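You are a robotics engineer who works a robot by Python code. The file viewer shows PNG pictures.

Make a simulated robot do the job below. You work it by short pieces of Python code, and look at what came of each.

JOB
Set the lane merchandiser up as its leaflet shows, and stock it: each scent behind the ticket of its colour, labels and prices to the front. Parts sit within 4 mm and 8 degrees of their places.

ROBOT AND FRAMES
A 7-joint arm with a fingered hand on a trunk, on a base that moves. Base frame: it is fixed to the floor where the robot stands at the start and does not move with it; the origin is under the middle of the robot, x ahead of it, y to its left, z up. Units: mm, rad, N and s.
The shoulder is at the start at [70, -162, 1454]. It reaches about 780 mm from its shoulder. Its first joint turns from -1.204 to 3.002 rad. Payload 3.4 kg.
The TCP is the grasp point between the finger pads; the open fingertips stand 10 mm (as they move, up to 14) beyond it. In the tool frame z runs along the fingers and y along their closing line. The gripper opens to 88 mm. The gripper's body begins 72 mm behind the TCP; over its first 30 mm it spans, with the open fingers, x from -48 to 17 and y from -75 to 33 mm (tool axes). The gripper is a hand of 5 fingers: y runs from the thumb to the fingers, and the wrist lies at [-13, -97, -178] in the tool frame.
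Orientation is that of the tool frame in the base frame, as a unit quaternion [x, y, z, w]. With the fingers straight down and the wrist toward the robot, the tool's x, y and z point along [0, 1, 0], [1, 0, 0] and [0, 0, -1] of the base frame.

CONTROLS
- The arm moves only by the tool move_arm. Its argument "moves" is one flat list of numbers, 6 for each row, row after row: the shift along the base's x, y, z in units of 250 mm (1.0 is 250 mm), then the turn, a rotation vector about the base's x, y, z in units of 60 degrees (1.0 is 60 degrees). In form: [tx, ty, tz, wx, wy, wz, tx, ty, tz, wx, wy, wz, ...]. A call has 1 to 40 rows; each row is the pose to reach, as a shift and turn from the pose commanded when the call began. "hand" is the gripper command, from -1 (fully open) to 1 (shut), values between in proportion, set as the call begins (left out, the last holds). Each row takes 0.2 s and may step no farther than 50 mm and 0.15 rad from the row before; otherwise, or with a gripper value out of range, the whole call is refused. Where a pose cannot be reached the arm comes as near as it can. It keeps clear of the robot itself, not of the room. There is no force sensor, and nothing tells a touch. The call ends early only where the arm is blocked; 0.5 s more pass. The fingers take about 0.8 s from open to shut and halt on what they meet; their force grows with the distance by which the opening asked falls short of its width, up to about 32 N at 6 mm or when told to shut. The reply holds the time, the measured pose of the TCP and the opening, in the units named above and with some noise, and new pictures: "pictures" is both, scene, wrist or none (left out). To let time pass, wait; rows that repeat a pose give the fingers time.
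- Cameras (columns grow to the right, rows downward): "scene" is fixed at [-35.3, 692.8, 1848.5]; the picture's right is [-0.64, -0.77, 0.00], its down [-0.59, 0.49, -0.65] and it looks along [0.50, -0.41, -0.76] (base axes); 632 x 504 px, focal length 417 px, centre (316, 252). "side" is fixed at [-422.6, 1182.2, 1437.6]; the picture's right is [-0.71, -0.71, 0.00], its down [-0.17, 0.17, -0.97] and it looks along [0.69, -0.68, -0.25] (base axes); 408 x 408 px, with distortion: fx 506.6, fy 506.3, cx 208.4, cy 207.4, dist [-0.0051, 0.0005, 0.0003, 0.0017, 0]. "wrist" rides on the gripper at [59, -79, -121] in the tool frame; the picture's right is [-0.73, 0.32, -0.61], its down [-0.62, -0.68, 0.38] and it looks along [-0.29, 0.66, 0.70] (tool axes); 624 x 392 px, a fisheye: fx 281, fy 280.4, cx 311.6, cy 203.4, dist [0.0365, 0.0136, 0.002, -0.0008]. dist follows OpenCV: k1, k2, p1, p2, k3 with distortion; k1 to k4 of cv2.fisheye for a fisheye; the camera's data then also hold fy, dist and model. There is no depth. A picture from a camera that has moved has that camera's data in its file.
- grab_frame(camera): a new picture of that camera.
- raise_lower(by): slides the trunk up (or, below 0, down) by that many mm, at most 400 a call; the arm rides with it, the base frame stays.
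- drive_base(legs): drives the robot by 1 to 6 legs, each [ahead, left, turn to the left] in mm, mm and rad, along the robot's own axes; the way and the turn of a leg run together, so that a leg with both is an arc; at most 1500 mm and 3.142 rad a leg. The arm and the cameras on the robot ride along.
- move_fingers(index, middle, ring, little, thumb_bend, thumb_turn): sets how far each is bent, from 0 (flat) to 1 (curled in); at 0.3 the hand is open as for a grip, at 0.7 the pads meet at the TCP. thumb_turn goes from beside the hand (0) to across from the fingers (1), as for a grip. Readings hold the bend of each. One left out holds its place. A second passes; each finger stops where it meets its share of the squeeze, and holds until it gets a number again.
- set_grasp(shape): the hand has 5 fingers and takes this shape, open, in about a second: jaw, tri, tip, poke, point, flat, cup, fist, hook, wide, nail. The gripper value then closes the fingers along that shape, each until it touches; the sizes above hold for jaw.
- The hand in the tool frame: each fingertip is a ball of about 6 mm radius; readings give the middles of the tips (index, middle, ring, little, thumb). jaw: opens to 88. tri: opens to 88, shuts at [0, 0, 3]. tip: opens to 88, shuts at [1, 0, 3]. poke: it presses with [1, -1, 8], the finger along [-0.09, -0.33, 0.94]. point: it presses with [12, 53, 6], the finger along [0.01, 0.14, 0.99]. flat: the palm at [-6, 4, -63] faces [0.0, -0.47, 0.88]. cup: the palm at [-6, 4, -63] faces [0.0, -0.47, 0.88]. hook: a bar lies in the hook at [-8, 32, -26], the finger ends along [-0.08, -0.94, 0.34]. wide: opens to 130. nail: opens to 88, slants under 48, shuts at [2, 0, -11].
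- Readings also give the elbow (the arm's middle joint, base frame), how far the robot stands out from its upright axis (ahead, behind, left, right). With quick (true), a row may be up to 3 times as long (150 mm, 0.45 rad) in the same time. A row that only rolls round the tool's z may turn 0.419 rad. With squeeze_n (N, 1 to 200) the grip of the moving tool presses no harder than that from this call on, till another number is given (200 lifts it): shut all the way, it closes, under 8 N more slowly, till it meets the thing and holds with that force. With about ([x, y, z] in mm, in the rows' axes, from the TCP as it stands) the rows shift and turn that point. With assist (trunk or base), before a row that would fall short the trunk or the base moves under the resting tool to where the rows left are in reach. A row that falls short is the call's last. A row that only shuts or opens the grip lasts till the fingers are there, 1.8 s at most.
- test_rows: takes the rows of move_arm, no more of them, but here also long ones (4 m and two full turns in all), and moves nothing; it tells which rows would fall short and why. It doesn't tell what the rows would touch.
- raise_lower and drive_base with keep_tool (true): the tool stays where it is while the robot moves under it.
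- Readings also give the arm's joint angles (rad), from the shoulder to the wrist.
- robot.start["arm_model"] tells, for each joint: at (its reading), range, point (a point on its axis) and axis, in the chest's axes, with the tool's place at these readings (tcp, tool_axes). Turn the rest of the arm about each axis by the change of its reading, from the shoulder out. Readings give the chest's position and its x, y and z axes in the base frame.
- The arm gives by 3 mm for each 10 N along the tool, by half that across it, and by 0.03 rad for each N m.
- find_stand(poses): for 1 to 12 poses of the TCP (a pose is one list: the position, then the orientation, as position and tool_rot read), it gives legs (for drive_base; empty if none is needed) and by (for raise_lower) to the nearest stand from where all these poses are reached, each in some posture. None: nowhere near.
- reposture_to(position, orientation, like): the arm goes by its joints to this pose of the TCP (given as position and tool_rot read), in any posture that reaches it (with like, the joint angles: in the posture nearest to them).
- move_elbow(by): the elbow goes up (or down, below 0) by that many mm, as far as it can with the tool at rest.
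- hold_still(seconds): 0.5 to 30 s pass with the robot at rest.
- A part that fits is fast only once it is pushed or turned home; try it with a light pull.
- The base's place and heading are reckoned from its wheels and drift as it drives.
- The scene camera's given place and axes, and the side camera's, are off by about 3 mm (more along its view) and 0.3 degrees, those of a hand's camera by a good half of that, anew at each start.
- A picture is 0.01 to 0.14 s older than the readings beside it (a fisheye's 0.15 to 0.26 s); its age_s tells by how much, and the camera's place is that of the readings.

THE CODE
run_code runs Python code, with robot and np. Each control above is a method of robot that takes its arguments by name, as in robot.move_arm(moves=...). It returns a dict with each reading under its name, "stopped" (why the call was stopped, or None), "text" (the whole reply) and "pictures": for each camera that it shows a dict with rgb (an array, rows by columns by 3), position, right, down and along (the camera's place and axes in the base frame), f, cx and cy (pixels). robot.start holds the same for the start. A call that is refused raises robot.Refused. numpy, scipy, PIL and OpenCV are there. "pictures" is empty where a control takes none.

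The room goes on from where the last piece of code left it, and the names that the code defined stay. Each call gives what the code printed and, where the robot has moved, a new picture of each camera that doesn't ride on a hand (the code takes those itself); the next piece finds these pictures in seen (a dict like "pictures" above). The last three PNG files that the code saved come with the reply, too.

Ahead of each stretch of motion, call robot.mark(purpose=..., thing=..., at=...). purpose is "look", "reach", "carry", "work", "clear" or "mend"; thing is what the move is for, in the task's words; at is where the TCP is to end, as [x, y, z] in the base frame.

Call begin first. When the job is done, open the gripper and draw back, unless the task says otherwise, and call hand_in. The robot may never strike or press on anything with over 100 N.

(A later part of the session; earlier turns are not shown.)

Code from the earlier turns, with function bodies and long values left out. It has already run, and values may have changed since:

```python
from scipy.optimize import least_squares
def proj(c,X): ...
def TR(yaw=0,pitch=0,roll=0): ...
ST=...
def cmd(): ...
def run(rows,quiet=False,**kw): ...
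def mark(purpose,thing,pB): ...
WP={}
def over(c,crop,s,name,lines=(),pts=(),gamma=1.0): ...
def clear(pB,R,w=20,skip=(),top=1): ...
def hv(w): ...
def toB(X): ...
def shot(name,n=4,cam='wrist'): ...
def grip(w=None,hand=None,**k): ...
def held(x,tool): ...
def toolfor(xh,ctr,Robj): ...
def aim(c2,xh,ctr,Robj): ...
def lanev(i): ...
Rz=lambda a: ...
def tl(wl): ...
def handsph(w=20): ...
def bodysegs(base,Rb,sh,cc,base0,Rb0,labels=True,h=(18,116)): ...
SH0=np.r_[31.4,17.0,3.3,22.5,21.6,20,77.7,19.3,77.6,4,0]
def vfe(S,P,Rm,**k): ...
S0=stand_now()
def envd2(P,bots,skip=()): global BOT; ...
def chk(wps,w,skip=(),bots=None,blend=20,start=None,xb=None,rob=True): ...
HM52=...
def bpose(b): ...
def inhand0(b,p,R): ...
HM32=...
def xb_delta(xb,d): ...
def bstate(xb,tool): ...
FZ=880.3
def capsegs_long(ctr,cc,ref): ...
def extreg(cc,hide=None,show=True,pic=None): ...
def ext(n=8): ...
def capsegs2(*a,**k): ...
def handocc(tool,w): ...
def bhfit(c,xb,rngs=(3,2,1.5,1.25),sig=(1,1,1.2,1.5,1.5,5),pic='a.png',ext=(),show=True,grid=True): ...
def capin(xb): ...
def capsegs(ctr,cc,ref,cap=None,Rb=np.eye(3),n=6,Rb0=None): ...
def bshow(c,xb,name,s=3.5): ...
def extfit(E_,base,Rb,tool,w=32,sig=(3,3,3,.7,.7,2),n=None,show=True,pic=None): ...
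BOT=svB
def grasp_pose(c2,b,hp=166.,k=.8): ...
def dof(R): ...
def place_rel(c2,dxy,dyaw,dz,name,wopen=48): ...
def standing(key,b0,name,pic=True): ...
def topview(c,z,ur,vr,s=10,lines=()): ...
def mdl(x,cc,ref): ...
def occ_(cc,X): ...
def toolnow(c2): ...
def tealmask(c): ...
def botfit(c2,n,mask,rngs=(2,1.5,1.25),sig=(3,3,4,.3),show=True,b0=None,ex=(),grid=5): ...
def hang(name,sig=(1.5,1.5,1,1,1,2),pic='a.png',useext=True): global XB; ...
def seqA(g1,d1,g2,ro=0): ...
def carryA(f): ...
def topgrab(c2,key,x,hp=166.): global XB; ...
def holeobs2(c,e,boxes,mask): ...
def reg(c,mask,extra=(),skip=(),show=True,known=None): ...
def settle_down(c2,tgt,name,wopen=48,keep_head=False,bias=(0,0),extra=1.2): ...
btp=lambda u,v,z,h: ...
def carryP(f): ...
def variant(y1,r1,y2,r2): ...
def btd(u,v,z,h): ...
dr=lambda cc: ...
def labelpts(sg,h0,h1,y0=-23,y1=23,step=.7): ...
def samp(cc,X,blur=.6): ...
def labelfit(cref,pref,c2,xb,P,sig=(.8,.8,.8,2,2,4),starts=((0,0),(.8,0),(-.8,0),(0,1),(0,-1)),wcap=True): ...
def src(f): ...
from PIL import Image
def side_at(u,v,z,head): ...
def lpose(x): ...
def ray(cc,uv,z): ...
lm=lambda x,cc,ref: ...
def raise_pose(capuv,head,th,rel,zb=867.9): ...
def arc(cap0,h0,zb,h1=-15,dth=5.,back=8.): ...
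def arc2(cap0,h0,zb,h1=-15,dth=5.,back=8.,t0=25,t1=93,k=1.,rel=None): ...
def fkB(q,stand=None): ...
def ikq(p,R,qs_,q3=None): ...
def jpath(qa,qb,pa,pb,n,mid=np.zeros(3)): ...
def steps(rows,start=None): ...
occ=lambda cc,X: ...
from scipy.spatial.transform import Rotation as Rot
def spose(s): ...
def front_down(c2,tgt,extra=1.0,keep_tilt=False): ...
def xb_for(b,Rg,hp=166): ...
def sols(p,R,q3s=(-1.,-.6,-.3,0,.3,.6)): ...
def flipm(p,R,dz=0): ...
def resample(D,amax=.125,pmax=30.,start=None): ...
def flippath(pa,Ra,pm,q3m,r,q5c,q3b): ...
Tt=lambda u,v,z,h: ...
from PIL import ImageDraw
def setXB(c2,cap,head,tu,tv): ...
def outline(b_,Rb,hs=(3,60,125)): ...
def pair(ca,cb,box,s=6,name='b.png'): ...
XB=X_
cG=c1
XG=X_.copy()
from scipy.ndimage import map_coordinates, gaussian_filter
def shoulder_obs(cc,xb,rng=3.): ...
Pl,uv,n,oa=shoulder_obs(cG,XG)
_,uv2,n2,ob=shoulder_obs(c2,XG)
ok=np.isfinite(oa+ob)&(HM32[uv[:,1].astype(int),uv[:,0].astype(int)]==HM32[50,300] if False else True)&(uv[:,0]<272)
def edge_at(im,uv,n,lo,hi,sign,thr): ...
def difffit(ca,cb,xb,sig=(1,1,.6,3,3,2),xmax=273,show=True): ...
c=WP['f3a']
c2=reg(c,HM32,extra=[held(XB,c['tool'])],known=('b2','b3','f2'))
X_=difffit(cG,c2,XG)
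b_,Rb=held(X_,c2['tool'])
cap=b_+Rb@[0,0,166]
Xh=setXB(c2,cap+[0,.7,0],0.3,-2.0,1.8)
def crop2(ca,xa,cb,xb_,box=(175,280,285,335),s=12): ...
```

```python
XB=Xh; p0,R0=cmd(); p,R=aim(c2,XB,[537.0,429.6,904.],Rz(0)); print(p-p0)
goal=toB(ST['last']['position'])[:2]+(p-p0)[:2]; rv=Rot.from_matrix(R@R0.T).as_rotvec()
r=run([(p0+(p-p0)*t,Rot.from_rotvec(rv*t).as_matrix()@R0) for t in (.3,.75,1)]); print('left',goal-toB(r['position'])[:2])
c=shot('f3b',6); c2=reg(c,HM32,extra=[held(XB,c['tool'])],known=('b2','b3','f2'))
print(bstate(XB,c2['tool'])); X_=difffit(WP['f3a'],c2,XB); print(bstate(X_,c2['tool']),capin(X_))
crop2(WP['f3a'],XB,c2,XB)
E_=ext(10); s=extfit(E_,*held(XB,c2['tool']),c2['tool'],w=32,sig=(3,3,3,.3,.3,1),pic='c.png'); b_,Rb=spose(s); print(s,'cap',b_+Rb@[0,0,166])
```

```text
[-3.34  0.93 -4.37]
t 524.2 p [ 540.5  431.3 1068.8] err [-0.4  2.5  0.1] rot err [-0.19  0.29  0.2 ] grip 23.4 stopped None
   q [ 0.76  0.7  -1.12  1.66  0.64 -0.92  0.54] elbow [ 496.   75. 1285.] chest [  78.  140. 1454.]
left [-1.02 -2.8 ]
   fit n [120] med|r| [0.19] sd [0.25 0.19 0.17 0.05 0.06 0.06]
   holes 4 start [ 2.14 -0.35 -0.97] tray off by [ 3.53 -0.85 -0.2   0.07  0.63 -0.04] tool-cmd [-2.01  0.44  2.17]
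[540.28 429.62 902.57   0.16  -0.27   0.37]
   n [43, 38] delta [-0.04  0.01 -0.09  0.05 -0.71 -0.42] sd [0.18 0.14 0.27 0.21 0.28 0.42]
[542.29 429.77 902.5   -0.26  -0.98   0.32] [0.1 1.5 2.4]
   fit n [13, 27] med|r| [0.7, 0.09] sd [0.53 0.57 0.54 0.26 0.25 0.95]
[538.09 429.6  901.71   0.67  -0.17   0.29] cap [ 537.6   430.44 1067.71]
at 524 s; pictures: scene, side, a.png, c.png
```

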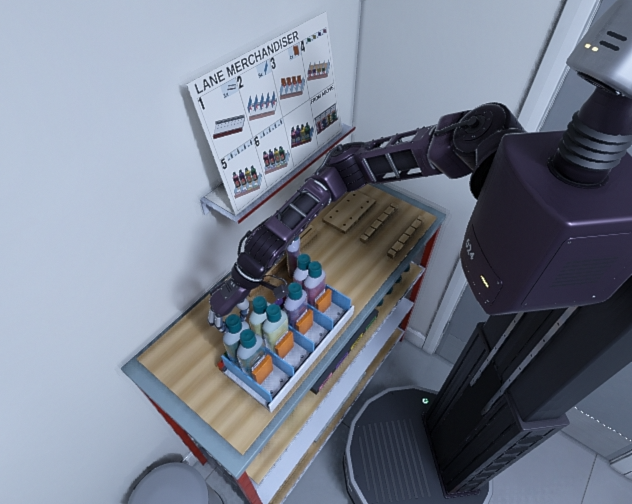

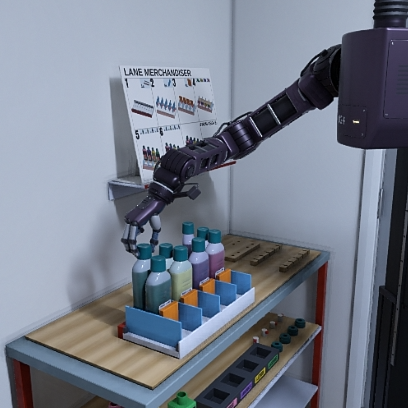

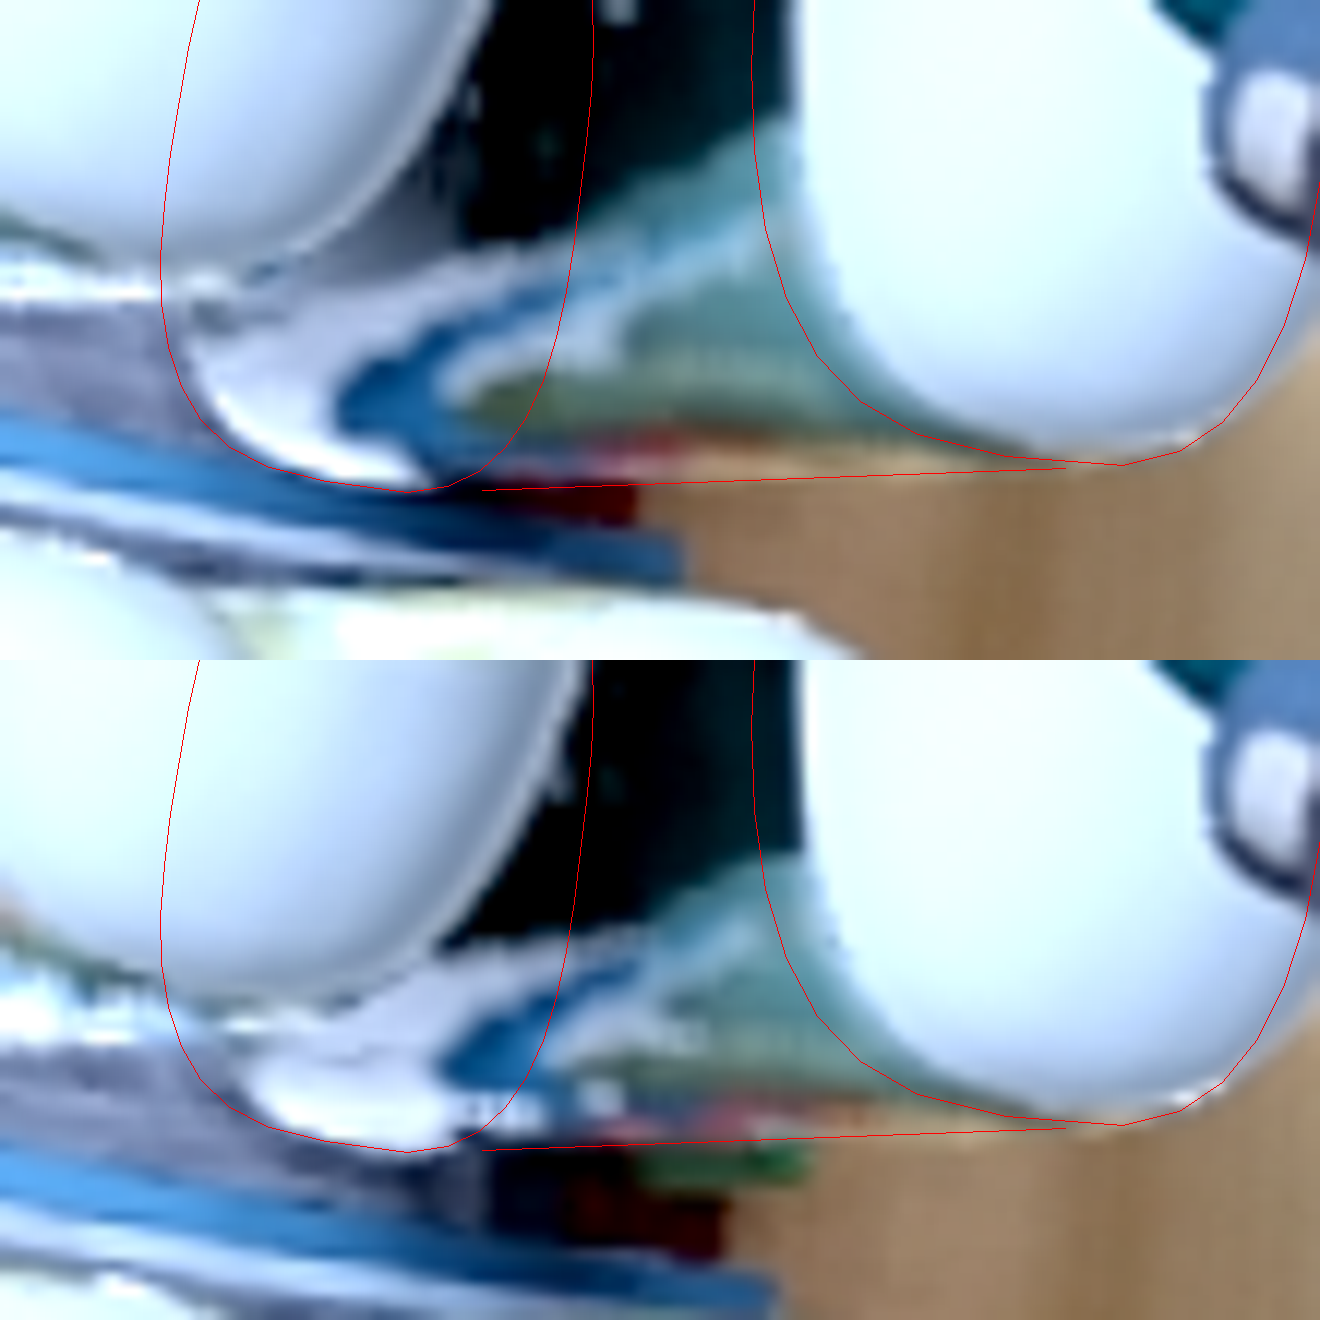

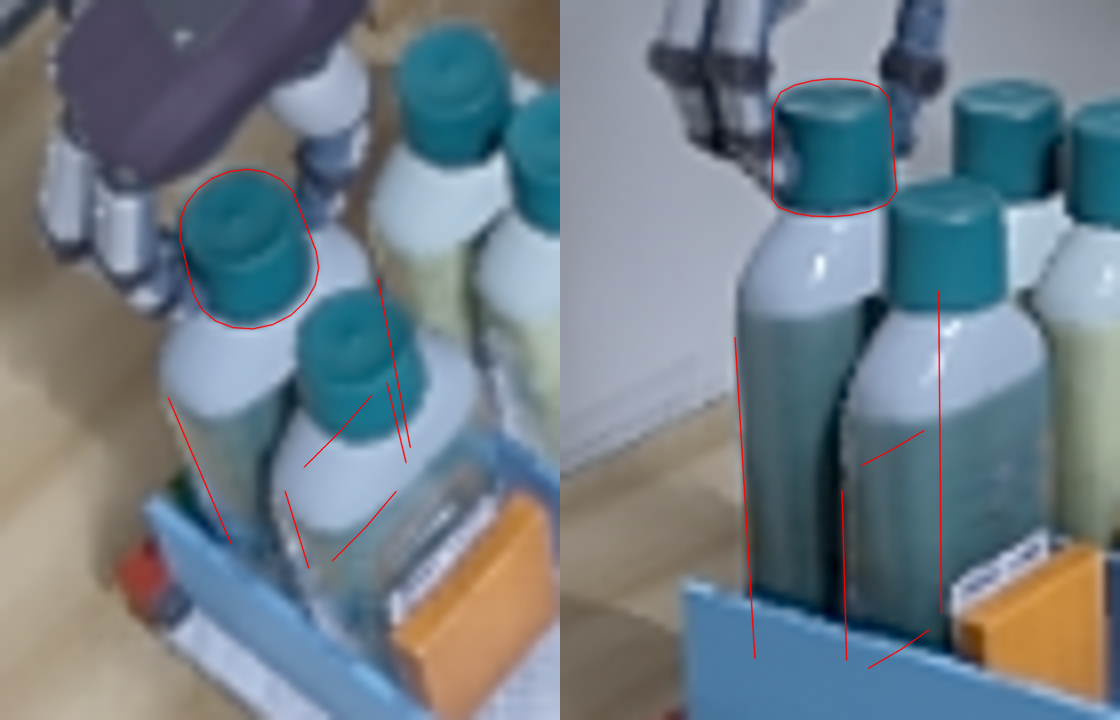

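```python
b_,Rb=held(XB,c2['tool']); cap=b_+Rb@[0,0,166]; print(cap)
Xh=setXB(c2,cap+[-.2,0,0],0.,-1.45,0.4); print(bstate(Xh,c2['tool']))
def view(cc,xx,box=(140,255,290,350),s=9,keys=('b3',),lane=3,name='a.png'):
    a=cc['rgb'][box[1]:box[3],box[0]:box[2]].astype(float); a=np.clip((a-10)/190,0,1)**.75*255
    im=Image.fromarray(a.astype(np.uint8)).resize(((box[2]-box[0])*s,(box[3]-box[1])*s),Image.BICUBIC); d=ImageDraw.Draw(im); bb,RR=held(xx,cc['tool']); v=lanev(lane)
    L=[(l,(255,0,0)) for l in outline(bb,RR,hs=(3,124))]+[(l,(255,255,0)) for k in keys for l in outline(*bpose(BOT[k]),hs=(3,124))]
    L+=[([np.array([557,y,897.]) for y in np.linspace(v-45,v+37,9)],(0,255,0)),([np.array([u,v-37.1,946.]) for u in np.linspace(440,565,9)],(0,255,0))]
    for l,col in L:
        uv=(proj(cc,np.array(l))+.5-box[:2])*s; d.line([tuple(q) for q in uv],fill=col)
    im.save(name)
view(c2,Xh)
x,L=botfit(c2,'b3',HM32,show=False,grid=2,sig=(3,3,1,1)); print(x)
```

```text
[ 539.49  430.69 1068.56]
[543.49 429.53 902.62  -0.    -1.45   0.4 ]
[499.16 430.18  -1.13 882.37]
at 524 s; pictures: a.png
```

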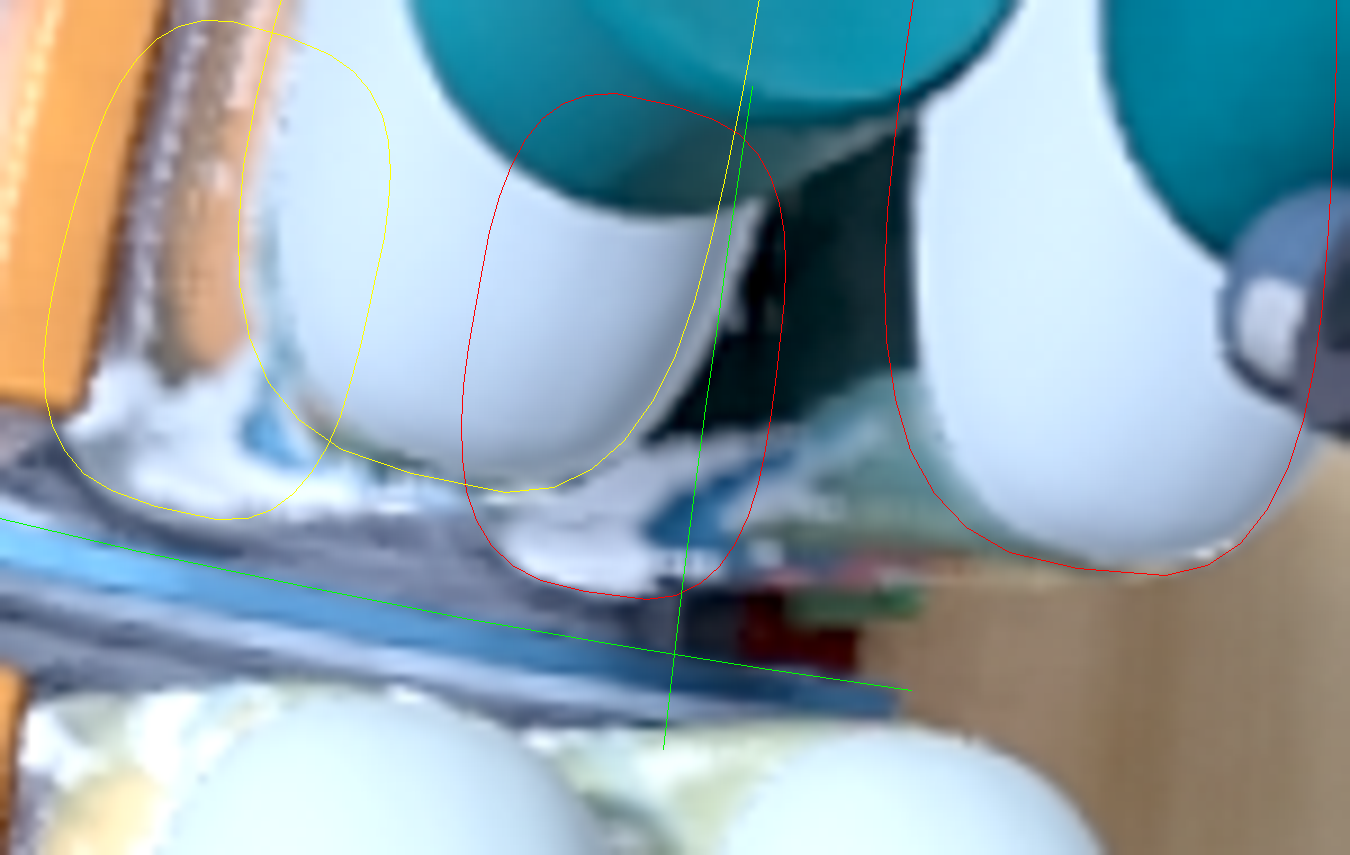

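```python
XB=Xh; p0,R0=cmd(); cA=c2
_,Rt=spose(np.r_[0,0,0,0,.55,0]); p,R=aim(c2,XB,np.array([537.6,430.,1067.6])-Rt@[0,0,166],Rt); print(p-p0)
goal=toB(ST['last']['position'])[:2]+(p-p0)[:2]; rv=Rot.from_matrix(R@R0.T).as_rotvec()
r=run([(p0+(p-p0)*t,Rot.from_rotvec(rv*t).as_matrix()@R0) for t in (.5,1)]); print('left',goal-toB(r['position'])[:2])
c=shot('f3c',6); c2=reg(c,HM32,extra=[held(XB,c['tool'])],known=('b2','b3','f2'))
print(bstate(XB,c2['tool'])); X_=difffit(cA,c2,XB); print(bstate(X_,c2['tool']),capin(X_))
view(c2,XB)
```

```text
[-1.61 -0.7  -0.96]
t 525.0 p [ 538.2  428.2 1068.3] err [-1.2  0.1  0.5] rot err [0.08 0.12 0.21] grip 23.4 stopped None
   q [ 0.76  0.71 -1.11  1.65  0.68 -0.9   0.52] elbow [ 496.   73. 1281.] chest [  78.  140. 1454.]
left [0.74 2.4 ]
   fit n [132] med|r| [0.2] sd [0.17 0.19 0.16 0.04 0.04 0.06]
   holes 4 start [ 2.13 -0.35 -1.04] tray off by [ 3.97 -1.05 -1.36 -0.11  0.42 -0.12] tool-cmd [-2.66  0.66  2.6 ]
[535.56 431.17 902.05   0.07   0.48  -0.32]
   n [40, 34] delta [-0.07 -0.07  0.08  0.11 -0.71 -1.16] sd [0.17 0.14 0.24 0.21 0.27 0.41]
[537.54 431.39 902.13  -1.1   -0.23  -0.42] [0.3 1.3 2.3]
at 525 s; pictures: scene, side, a.png
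```

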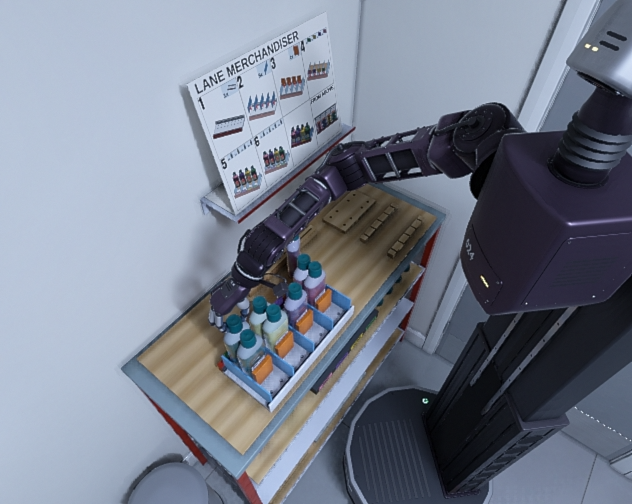

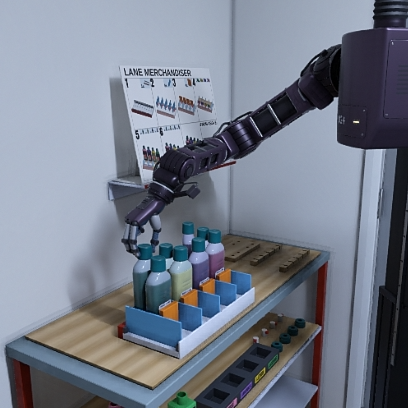

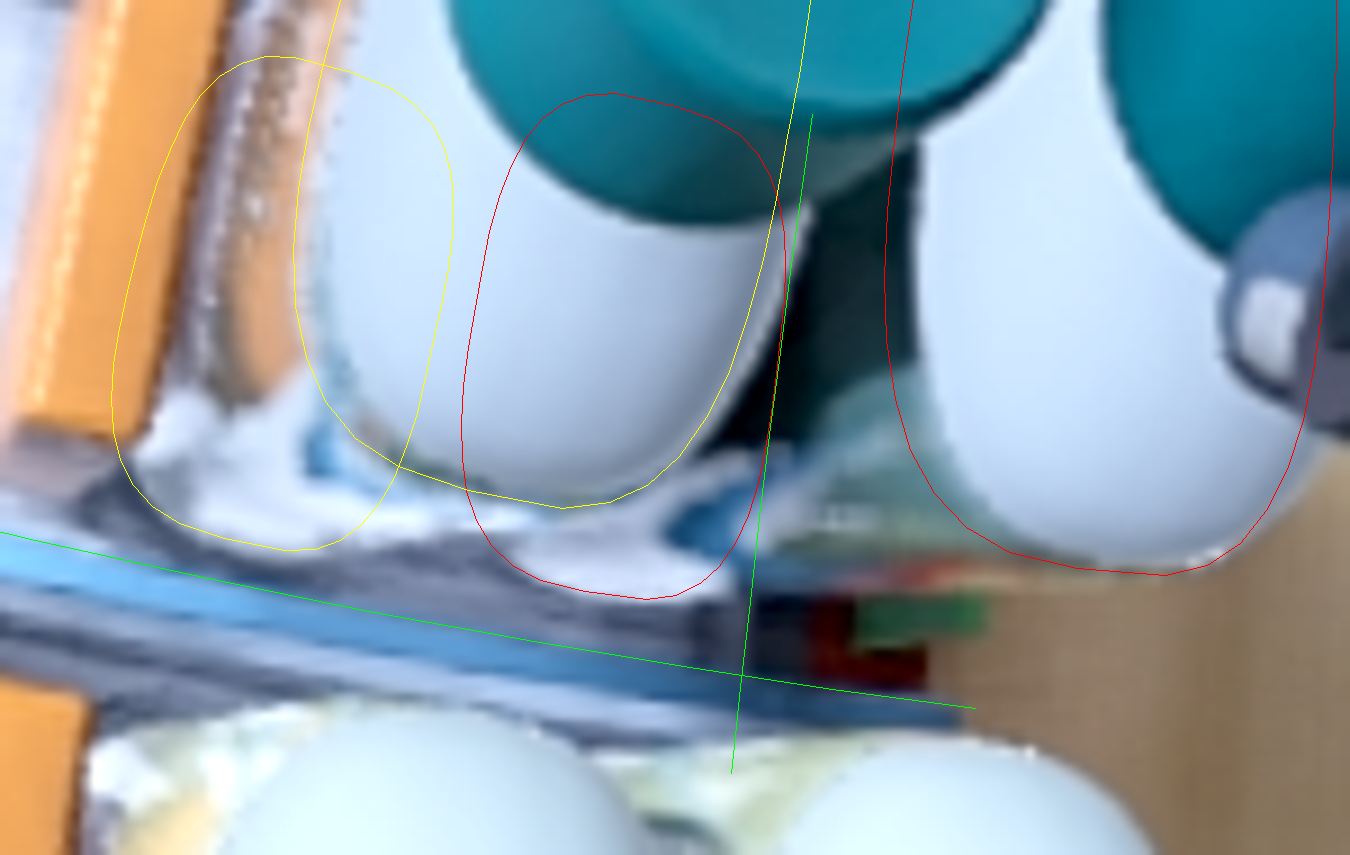

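```python
XB=X_; p0,R0=cmd(); g0=toB(ST['last']['position']); q_=p0+[-.3,-.9,0]; cA=c2
run([(q_-[0,0,z],R0) for z in (2,6,12,17.5,20.7,22.7)]); print(toB(ST['last']['position'])-g0)
c=shot('f3d',6); c2=reg(c,HM32,extra=[held(XB,c['tool'])],known=('b2','b3','f2'))
print(bstate(XB,c2['tool'])); X_=difffit(cA,c2,XB); print(bstate(X_,c2['tool']),capin(X_))
view(c2,XB)
E_=ext(10); s=extfit(E_,*held(XB,c2['tool']),c2['tool'],w=32,sig=(3,3,3,.3,.3,1),pic='c.png'); b_,Rb=spose(s); print(s,'cap',b_+Rb@[0,0,166])
```

```text
t 526.7 p [ 538.7  427.  1048.2] err [-0.3 -0.2  3.1] rot err [ 0.16 -0.02  0.21] grip 23.0 stopped None
   q [ 0.73  0.69 -1.12  1.6   0.66 -0.84  0.51] elbow [ 494.   72. 1272.] chest [  78.  140. 1454.]
[  0.59  -1.14 -20.1 ]
   fit n [134] med|r| [0.16] sd [0.15 0.15 0.12 0.04 0.04 0.06]
   holes 4 start [ 2.14 -0.35 -1.05] tray off by [ 3.63 -1.17 -1.08 -0.06  0.31 -0.11] tool-cmd [-4.39  0.66  4.67]
[535.02 431.04 881.5   -1.08  -0.06  -0.61]
   n [31, 26] delta [ 0.38  0.48  0.18 -0.35 -1.1  -1.61] sd [0.21 0.17 0.3  0.27 0.54 1.02]
[538.58 430.38 881.71  -2.7   -1.16  -0.22] [0.1 1.9 2.1]
   fit n [12, 17] med|r| [0.53, 0.09] sd [0.66 0.59 0.55 0.27 0.29 0.98]
[533.22 431.28 880.8   -0.63   0.08  -0.69] cap [ 533.45  429.28 1046.79]
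at 527 s; pictures: scene, side, a.png, c.png
```

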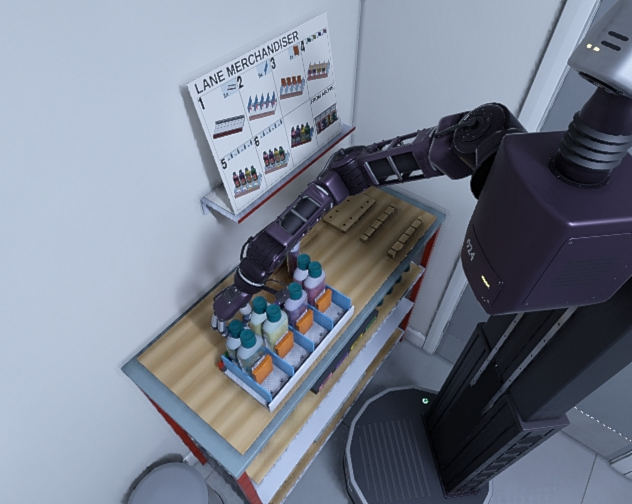

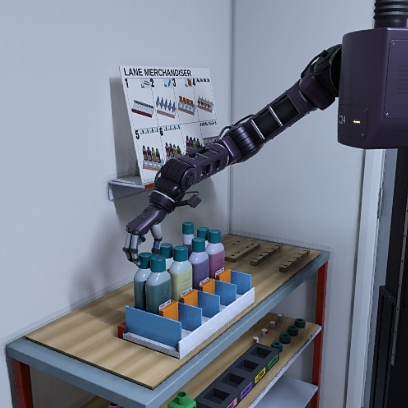

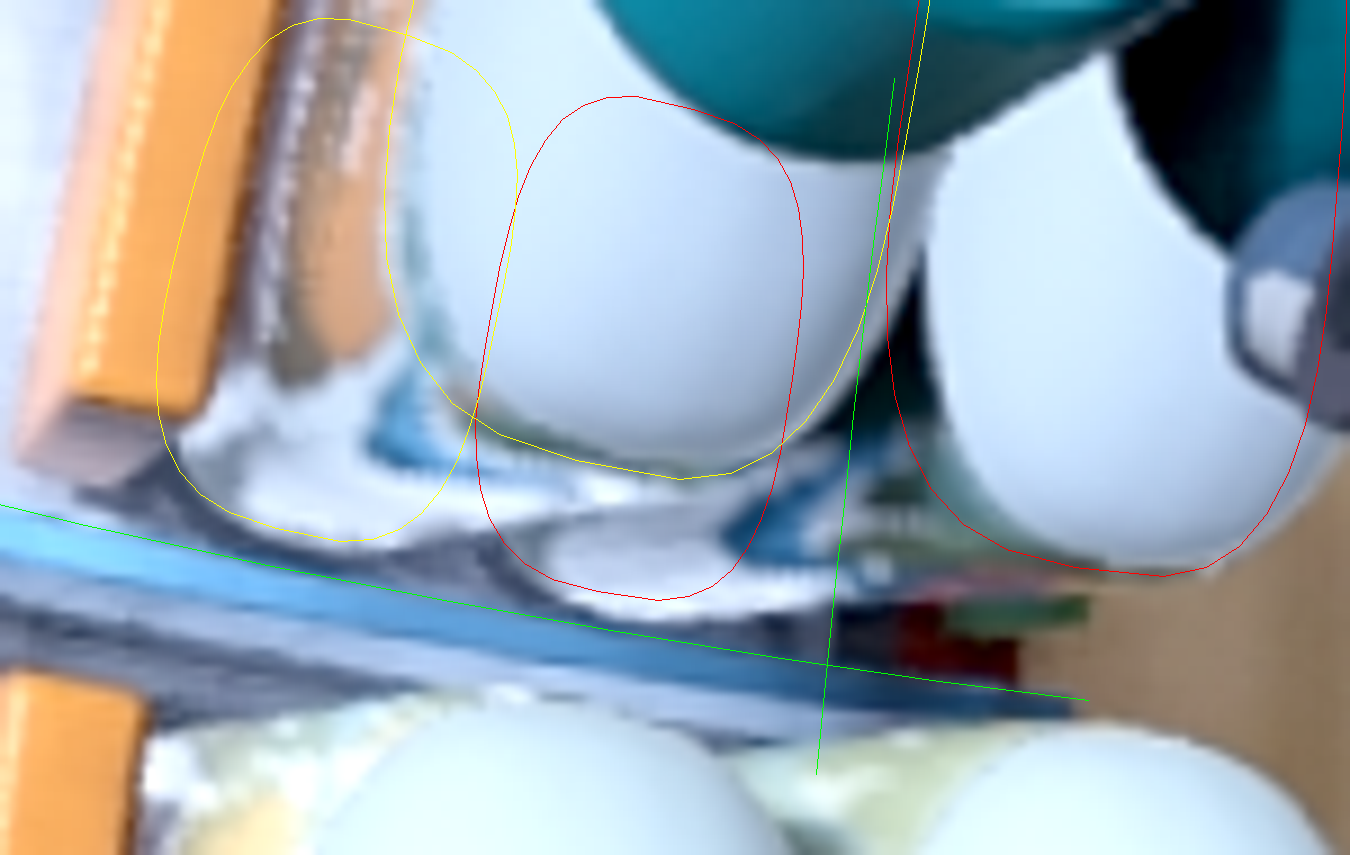

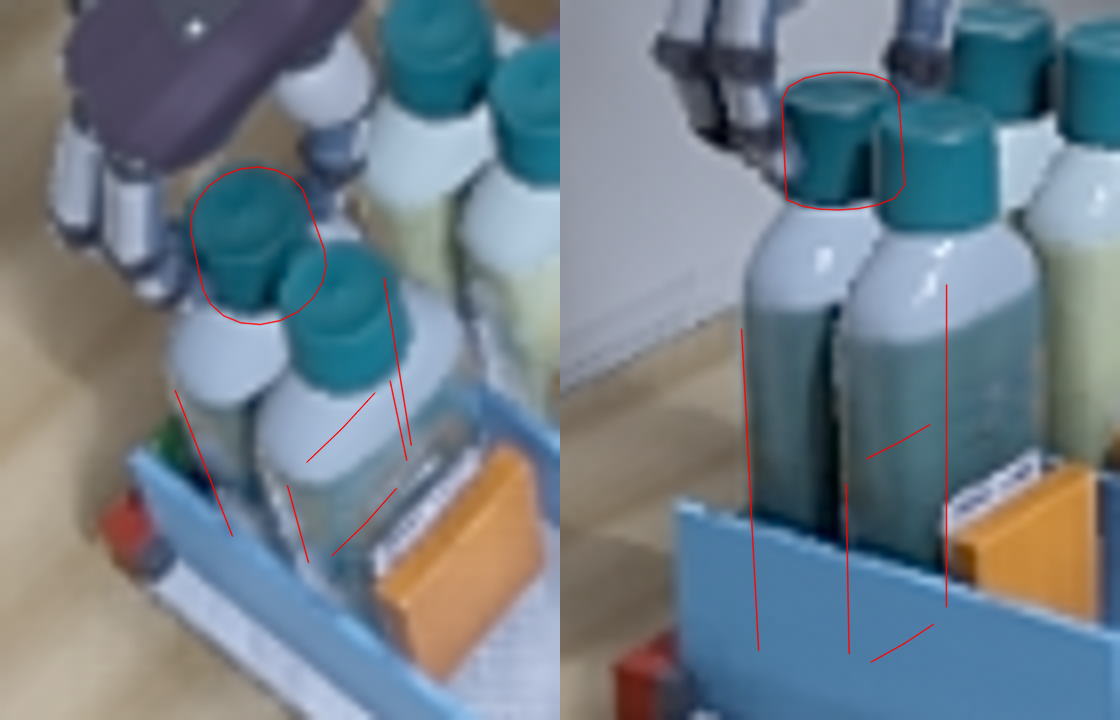

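```python
mark('clear','front jasmine bottle',cmd()[0]+[0,0,30]); grip(46)
c2=standing('f3',[537.3,429,-1.,FZ],'f3s')
E_=ext(10)
for k in ('b2','b3','f2'):
    x,L=botfit(c2,k,HM52|HM32,show=False,grid=2,ex=E_); print(k,x,BOT[k])
view(c2,inhand0(BOT['f3'],*c2['tool']),name='b.png')
```

```text
tips [[7.6, 29.1, 3.9], [-8.7, 28.9, 2.9], [-20.7, -6.0, -47.9], [-30.6, -6.5, -53.3], [-0.1, -29.9, 1.5]] bend [0.48, 0.49, 0.96, 0.97, 0.5, 1.0] w 46.3
   joint [537.63 427.04   4.32 879.86] wrist [537.33 426.72   4.18 879.86] ext [536.18 429.78 879.94   7.79] tool-cmd [-3.3  -0.12  2.07]
b2 [498.33 349.03  -2.25 880.31] [498.1 349.1  -1.3 880.3]
b3 [499.14 430.62  -1.24 880.72] [499.1 431.1  -2.5 880.3]
f2 [537.55 351.96   1.2  880.09] [537.6 352.4   1.2 880.3]
at 528 s; pictures: scene, side, c.png, a.png, b.png
```

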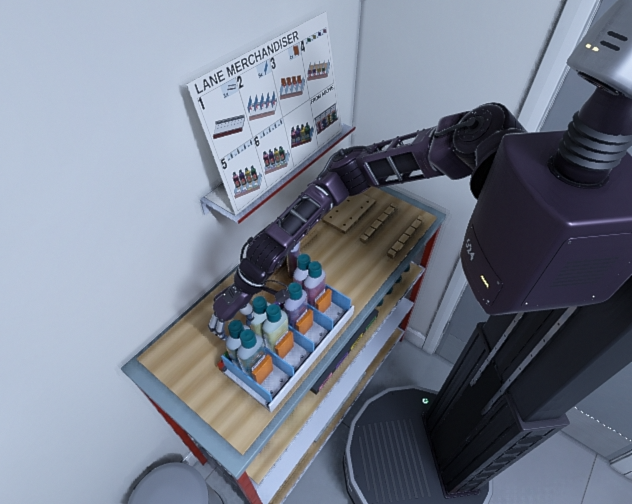

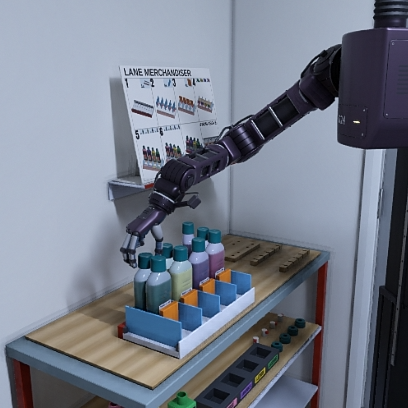

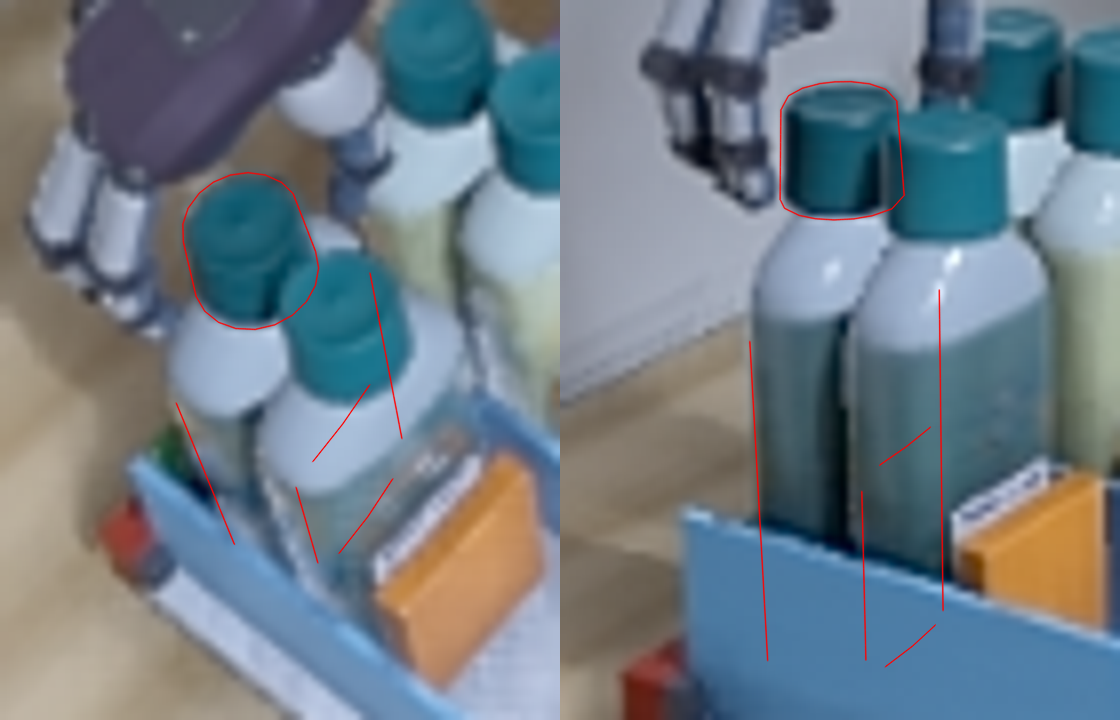

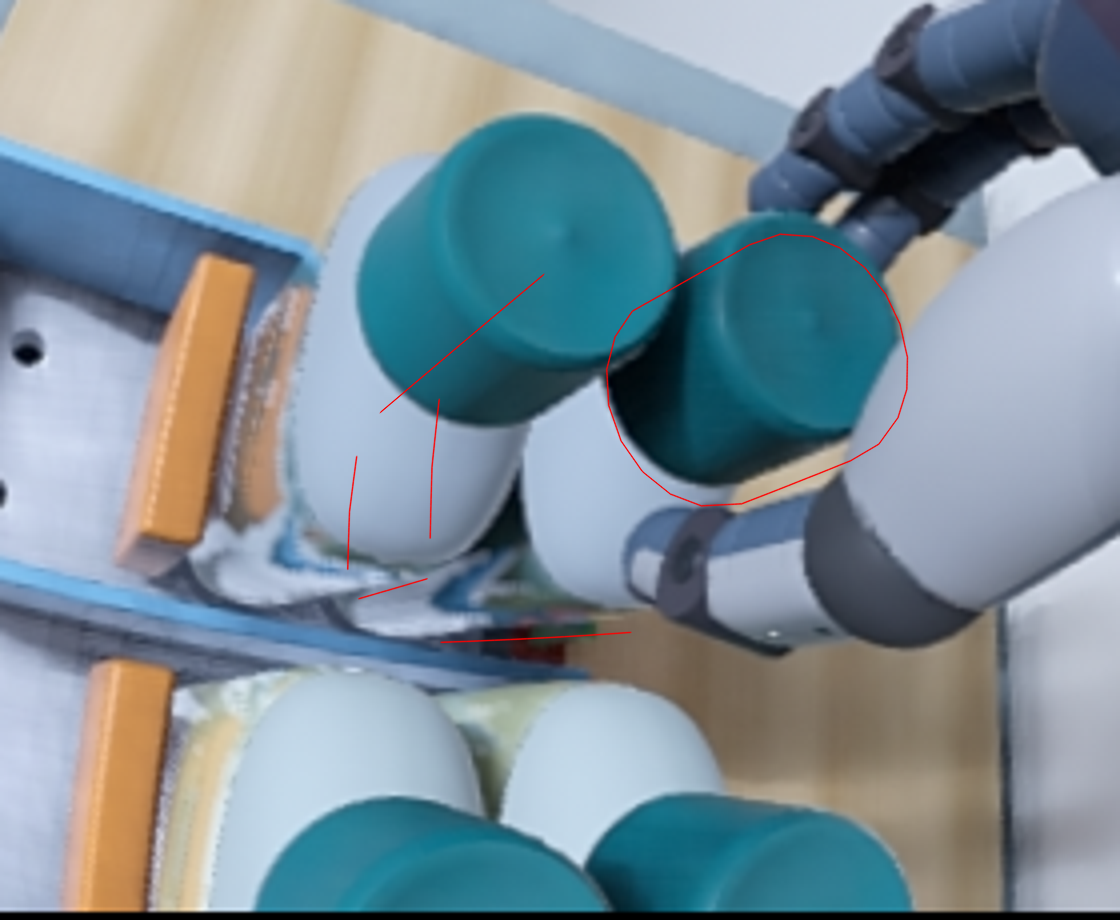

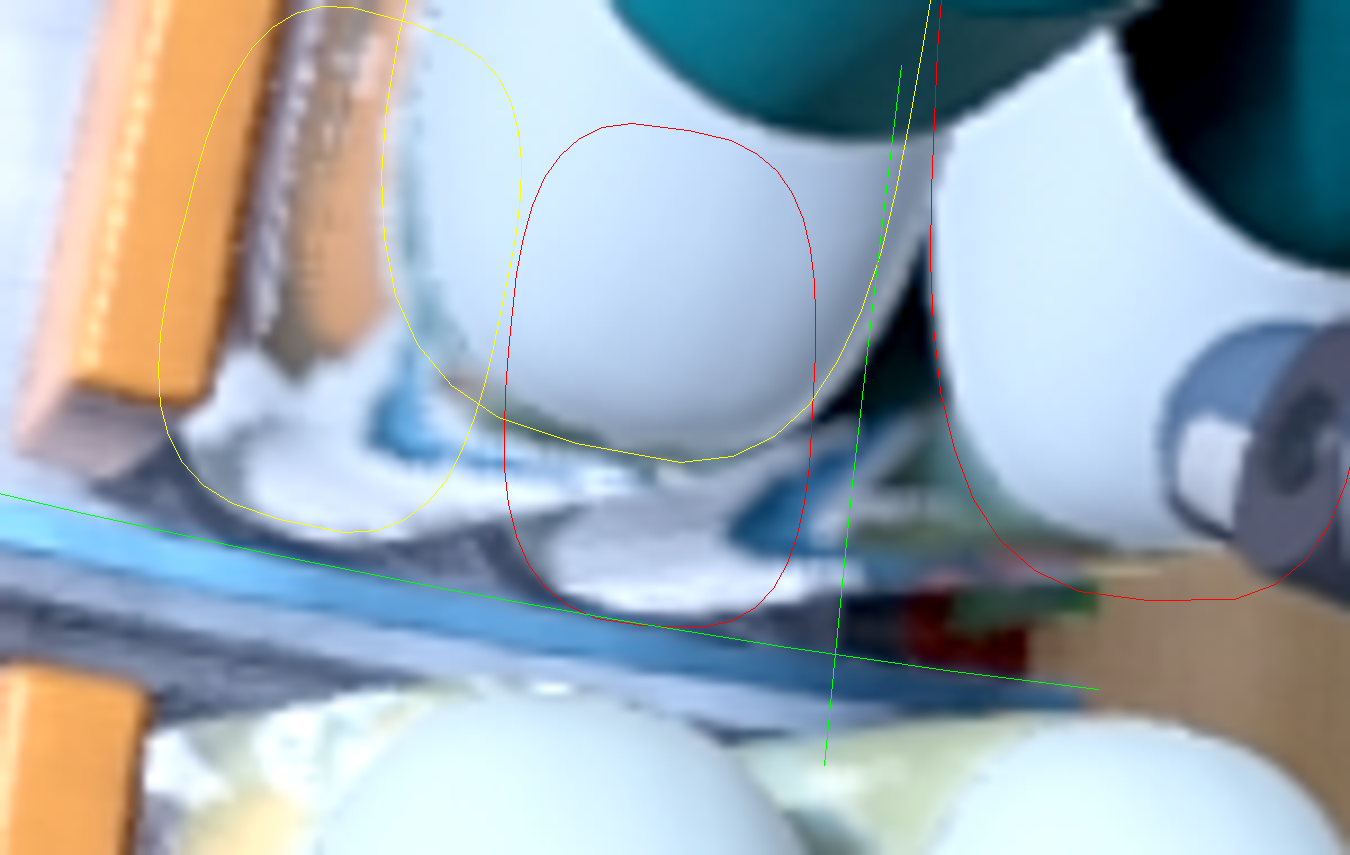

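```python
c=WP['f3s']; BOT['f3']=np.array([537.,430.5,-1.,FZ]); c2=reg(c,HM52|HM32,known=('b2','b3','f2'))
x,L=botfit(c2,'f3',HM52|HM32,grid=0,ex=E_,sig=(3,3,2,.3)); print(x); xw,_=botfit(c2,'f3',HM52|HM32,grid=0,sig=(3,3,2,.3)); print(xw)
uv=proj(c2,bpose(x)[0]+[0,0,100]).round().astype(int); over(c2,(max(uv[0]-140,0),max(uv[1]-115,0),uv[0]+140,uv[1]+115),4,'a.png',lines=L,gamma=.8)
view(c2,inhand0(np.r_[x[:3],FZ],*c2['tool']),name='b.png'); print(capin(inhand0(np.r_[x[:3],FZ],*c2['tool'])))
```

```text
fit n [130] med|r| [0.19] sd [0.16 0.16 0.12 0.04 0.04 0.06]
   holes 4 start [ 2.13 -0.35 -1.05] tray off by [ 2.3  -0.56 -0.78  0.    0.11 -0.05] tool-cmd [-3.43  0.23  1.86]
   fit n [16, 14, 18] med|r| [0.23, 0.3, 0.41] sd [0.45 0.11 1.71 0.22]
[535.85 429.51   1.98 880.32]
   fit n [16] med|r| [0.19] sd [0.37 0.11 1.99 0.3 ]
[536.46 429.62  -0.96 880.29]
[0.5 2.  0.6]
at 528 s; pictures: a.png, b.png
```

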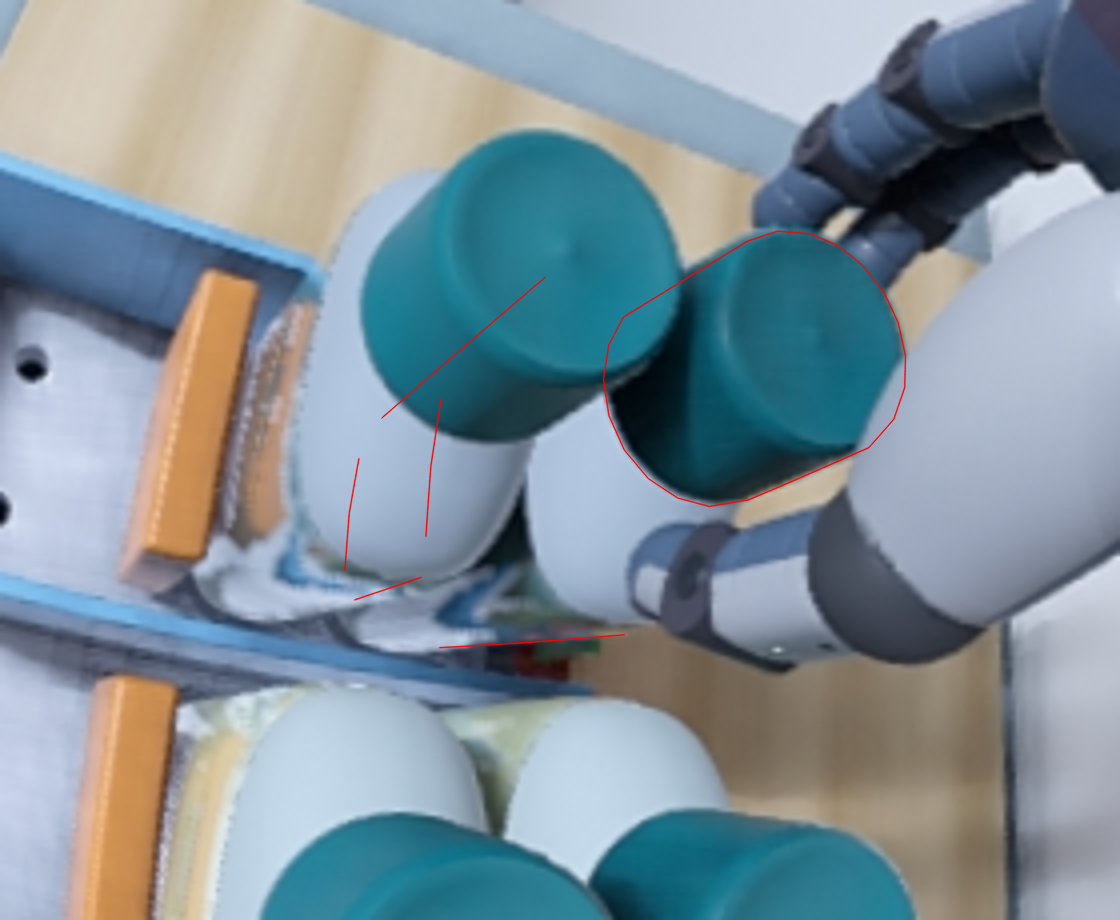

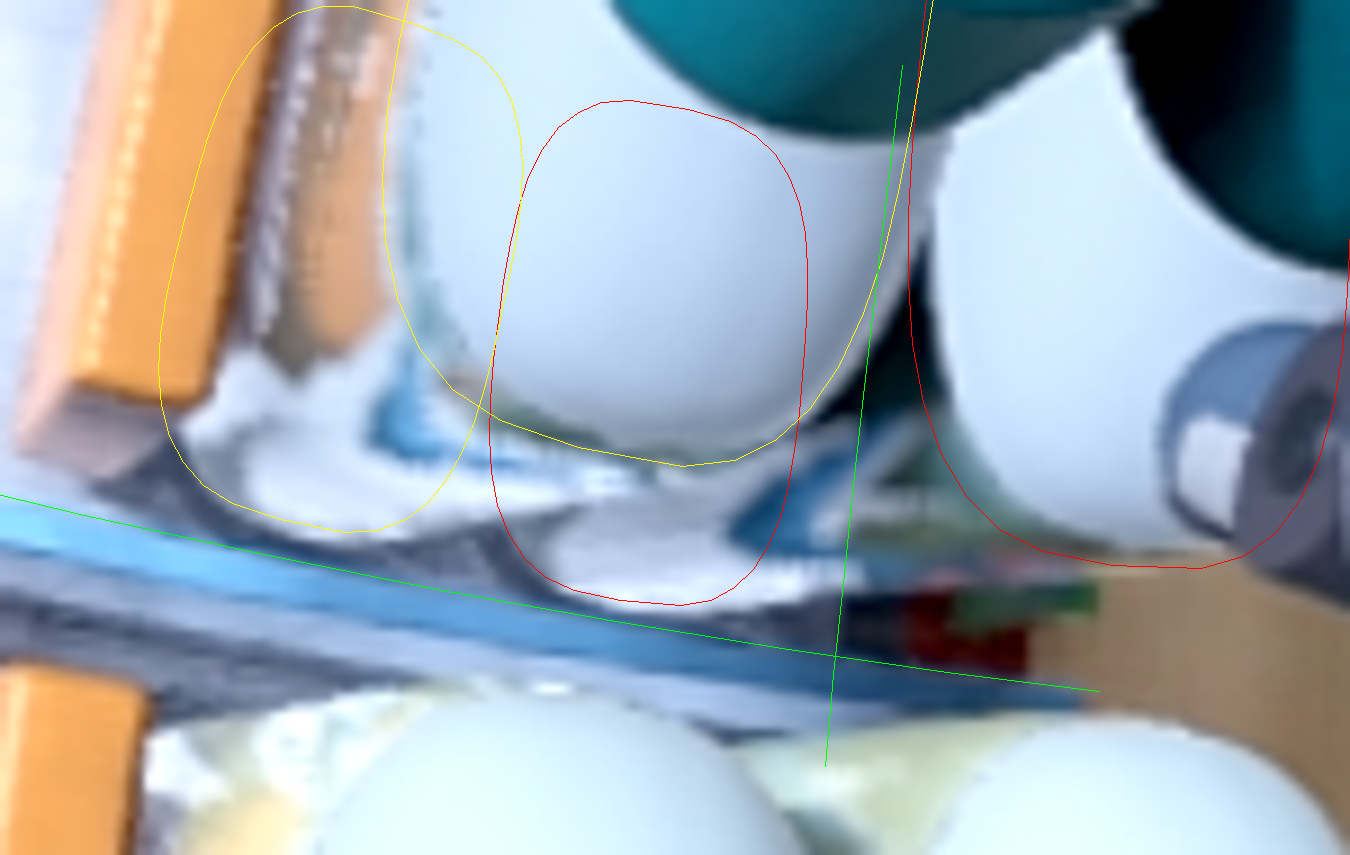

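```python
BOT['f3']=np.array([536.5,429.5,0.,FZ]); b=BOT['purpleB']; bots={k:v for k,v in BOT.items() if k!='purpleB'}; v1=lanev(1); p0,R0=cmd()
res=[]
for yw in (95,100,105,110,115):
  for pt in (-5,-2.5,0):
    for rl in (-16,-20,-24,-28):
        Rg=TR(yw,pt,rl); pg,xb=xb_for(b,Rg); pp,Rp=toolfor(xb,[537.2,v1,FZ],Rz(0))
        a=min(clear(pg,Rg,50,skip=('purpleB',)),clear(pg+[-4,0,28],Rg,50,skip=('purpleB',))); 
        S_=handsph(46); d=envd2(pp+S_[:,:3]@Rp.T,bots); cp=min((round(float((v-S_[:,3]).min()),1),k) for k,v in d.items())
        ik=vfe(S0,np.array([pg,pp,pp+[10,0,85]]),np.array([Rg,Rp,Rp]))
        if min(cp[0],a[0])>6 and ik.min()>0: res.append((yw,pt,rl,a,cp,ik.round(2).tolist()))
for r_ in res: print(r_)
```

```text
(100, -5, -16, (8.8, 'shelf'), (7.7, 'b1'), [0.49, 0.34, 0.21])
(100, -5, -20, (17.4, 'shelf'), (6.3, 'b1'), [0.51, 0.27, 0.14])
(100, -2.5, -16, (7.8, 'shelf'), (7.4, 'b1'), [0.49, 0.38, 0.24])
(100, 0, -16, (7.0, 'shelf'), (7.2, 'b1'), [0.49, 0.38, 0.25])
(105, -5, -20, (12.7, 'shelf'), (8.4, 'b1'), [0.5, 0.35, 0.21])
(105, -5, -24, (21.0, 'shelf'), (7.1, 'b1'), [0.52, 0.28, 0.15])
(105, -2.5, -20, (11.4, 'shelf'), (8.3, 'b1'), [0.5, 0.39, 0.25])
(105, -2.5, -24, (19.8, 'shelf'), (6.9, 'b1'), [0.51, 0.32, 0.18])
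(105, 0, -20, (10.1, 'shelf'), (8.2, 'b1'), [0.49, 0.4, 0.24])
(105, 0, -24, (18.7, 'shelf'), (6.9, 'b1'), [0.51, 0.35, 0.22])
(110, -5, -20, (7.9, 'shelf'), (10.7, 'b1'), [0.48, 0.38, 0.27])
(110, -5, -24, (16.0, 'shelf'), (9.4, 'b1'), [0.5, 0.36, 0.23])
(110, -5, -28, (24.0, 'shelf'), (8.1, 'b1'), [0.52, 0.3, 0.17])
(110, -2.5, -24, (14.3, 'shelf'), (9.4, 'b1'), [0.5, 0.39, 0.24])
(110, -2.5, -28, (22.5, 'shelf'), (8.1, 'b1'), [0.51, 0.34, 0.21])
(110, 0, -24, (11.6, 'shelf'), (9.5, 'b1'), [0.49, 0.42, 0.23])
(110, 0, -28, (20.3, 'shelf'), (8.2, 'b1'), [0.51, 0.38, 0.21])
(115, -5, -24, (10.7, 'shelf'), (11.7, 'b1'), [0.49, 0.4, 0.25])
(115, -5, -28, (18.5, 'shelf'), (10.5, 'b1'), [0.5, 0.39, 0.23])
(115, -2.5, -24, (7.3, 'shelf'), (11.8, 'b1'), [0.48, 0.43, 0.24])
(115, -2.5, -28, (14.7, 'shelf'), (10.6, 'b1'), [0.5, 0.42, 0.22])
(115, 0, -28, (10.3, 'shelf'), (10.6, 'b1'), [0.49, 0.41, 0.21])
at 528 s; pictures: none, as the robot has not moved
```

```python
Rg=TR(107,0,-23); pg,xb=xb_for(BOT['purpleB'],Rg); pHv=pg+[-3,0,27]
wps=[(p0+[2,0,30],R0,20),(np.array([556,360,1092.]),TR(78,0,-10)),(np.array([585,190,1088.]),TR(102,0,-23)),(pHv+[-12,12,12],Rg),(pHv,Rg)]
rows=chk(wps,50,blend=16); cl=[clear(p,R,50) for p,R in rows]; print(cl)
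Tt=lambda u,v,z,h:toolfor(xb,[u,v,z],Rz(h))
t_=tl(rows+[(pg,Rg),Tt(606,135,935,15),Tt(588,v1-30,966,0),Tt(550,v1,966,0),Tt(537.2,v1,FZ,0)]); print(t_)
assert min(cl[1:])[0]>9 and t_.startswith('every')
mark('reach','front lavender bottle',pg)
run(rows+[rows[-1]],hand=hv(50))
c=shot('pB_h',6); E_=ext(10)
c2=reg(c,HM52,known=('b0','f0','b1'))
x,L=botfit(c2,'purpleB',HM52,sig=(3,3,3,1)); print(x)
over(c2,(0,0,624,392),2,'a.png',lines=L,gamma=.8)
```

```text
rows 11 hand (6.0, 'f3') at row 0, ik 0.46 at row 5 forearm axis (82, 'shelf') | every row is in reach
[(7.4, 'f3'), (8.4, 'f3'), (13.2, 'f3'), (24.1, 'f2'), (20.8, 'f2'), (39.5, 'f2'), (33.3, 'f0'), (29.4, 'f0'), (24.4, 'purpleB'), (15.8, 'purpleB'), (12.6, 'purpleB')]
every row is in reach
Traceback (most recent call last):
  File "code372", line 6, in <module>
    assert min(cl[1:])[0]>9 and t_.startswith('every')
           ^^^^^^^^^^^^^^^^^^^^^^^^^^^^^^^^^^^^^^^^^^^
AssertionError
at 528 s; pictures: scene, side
```

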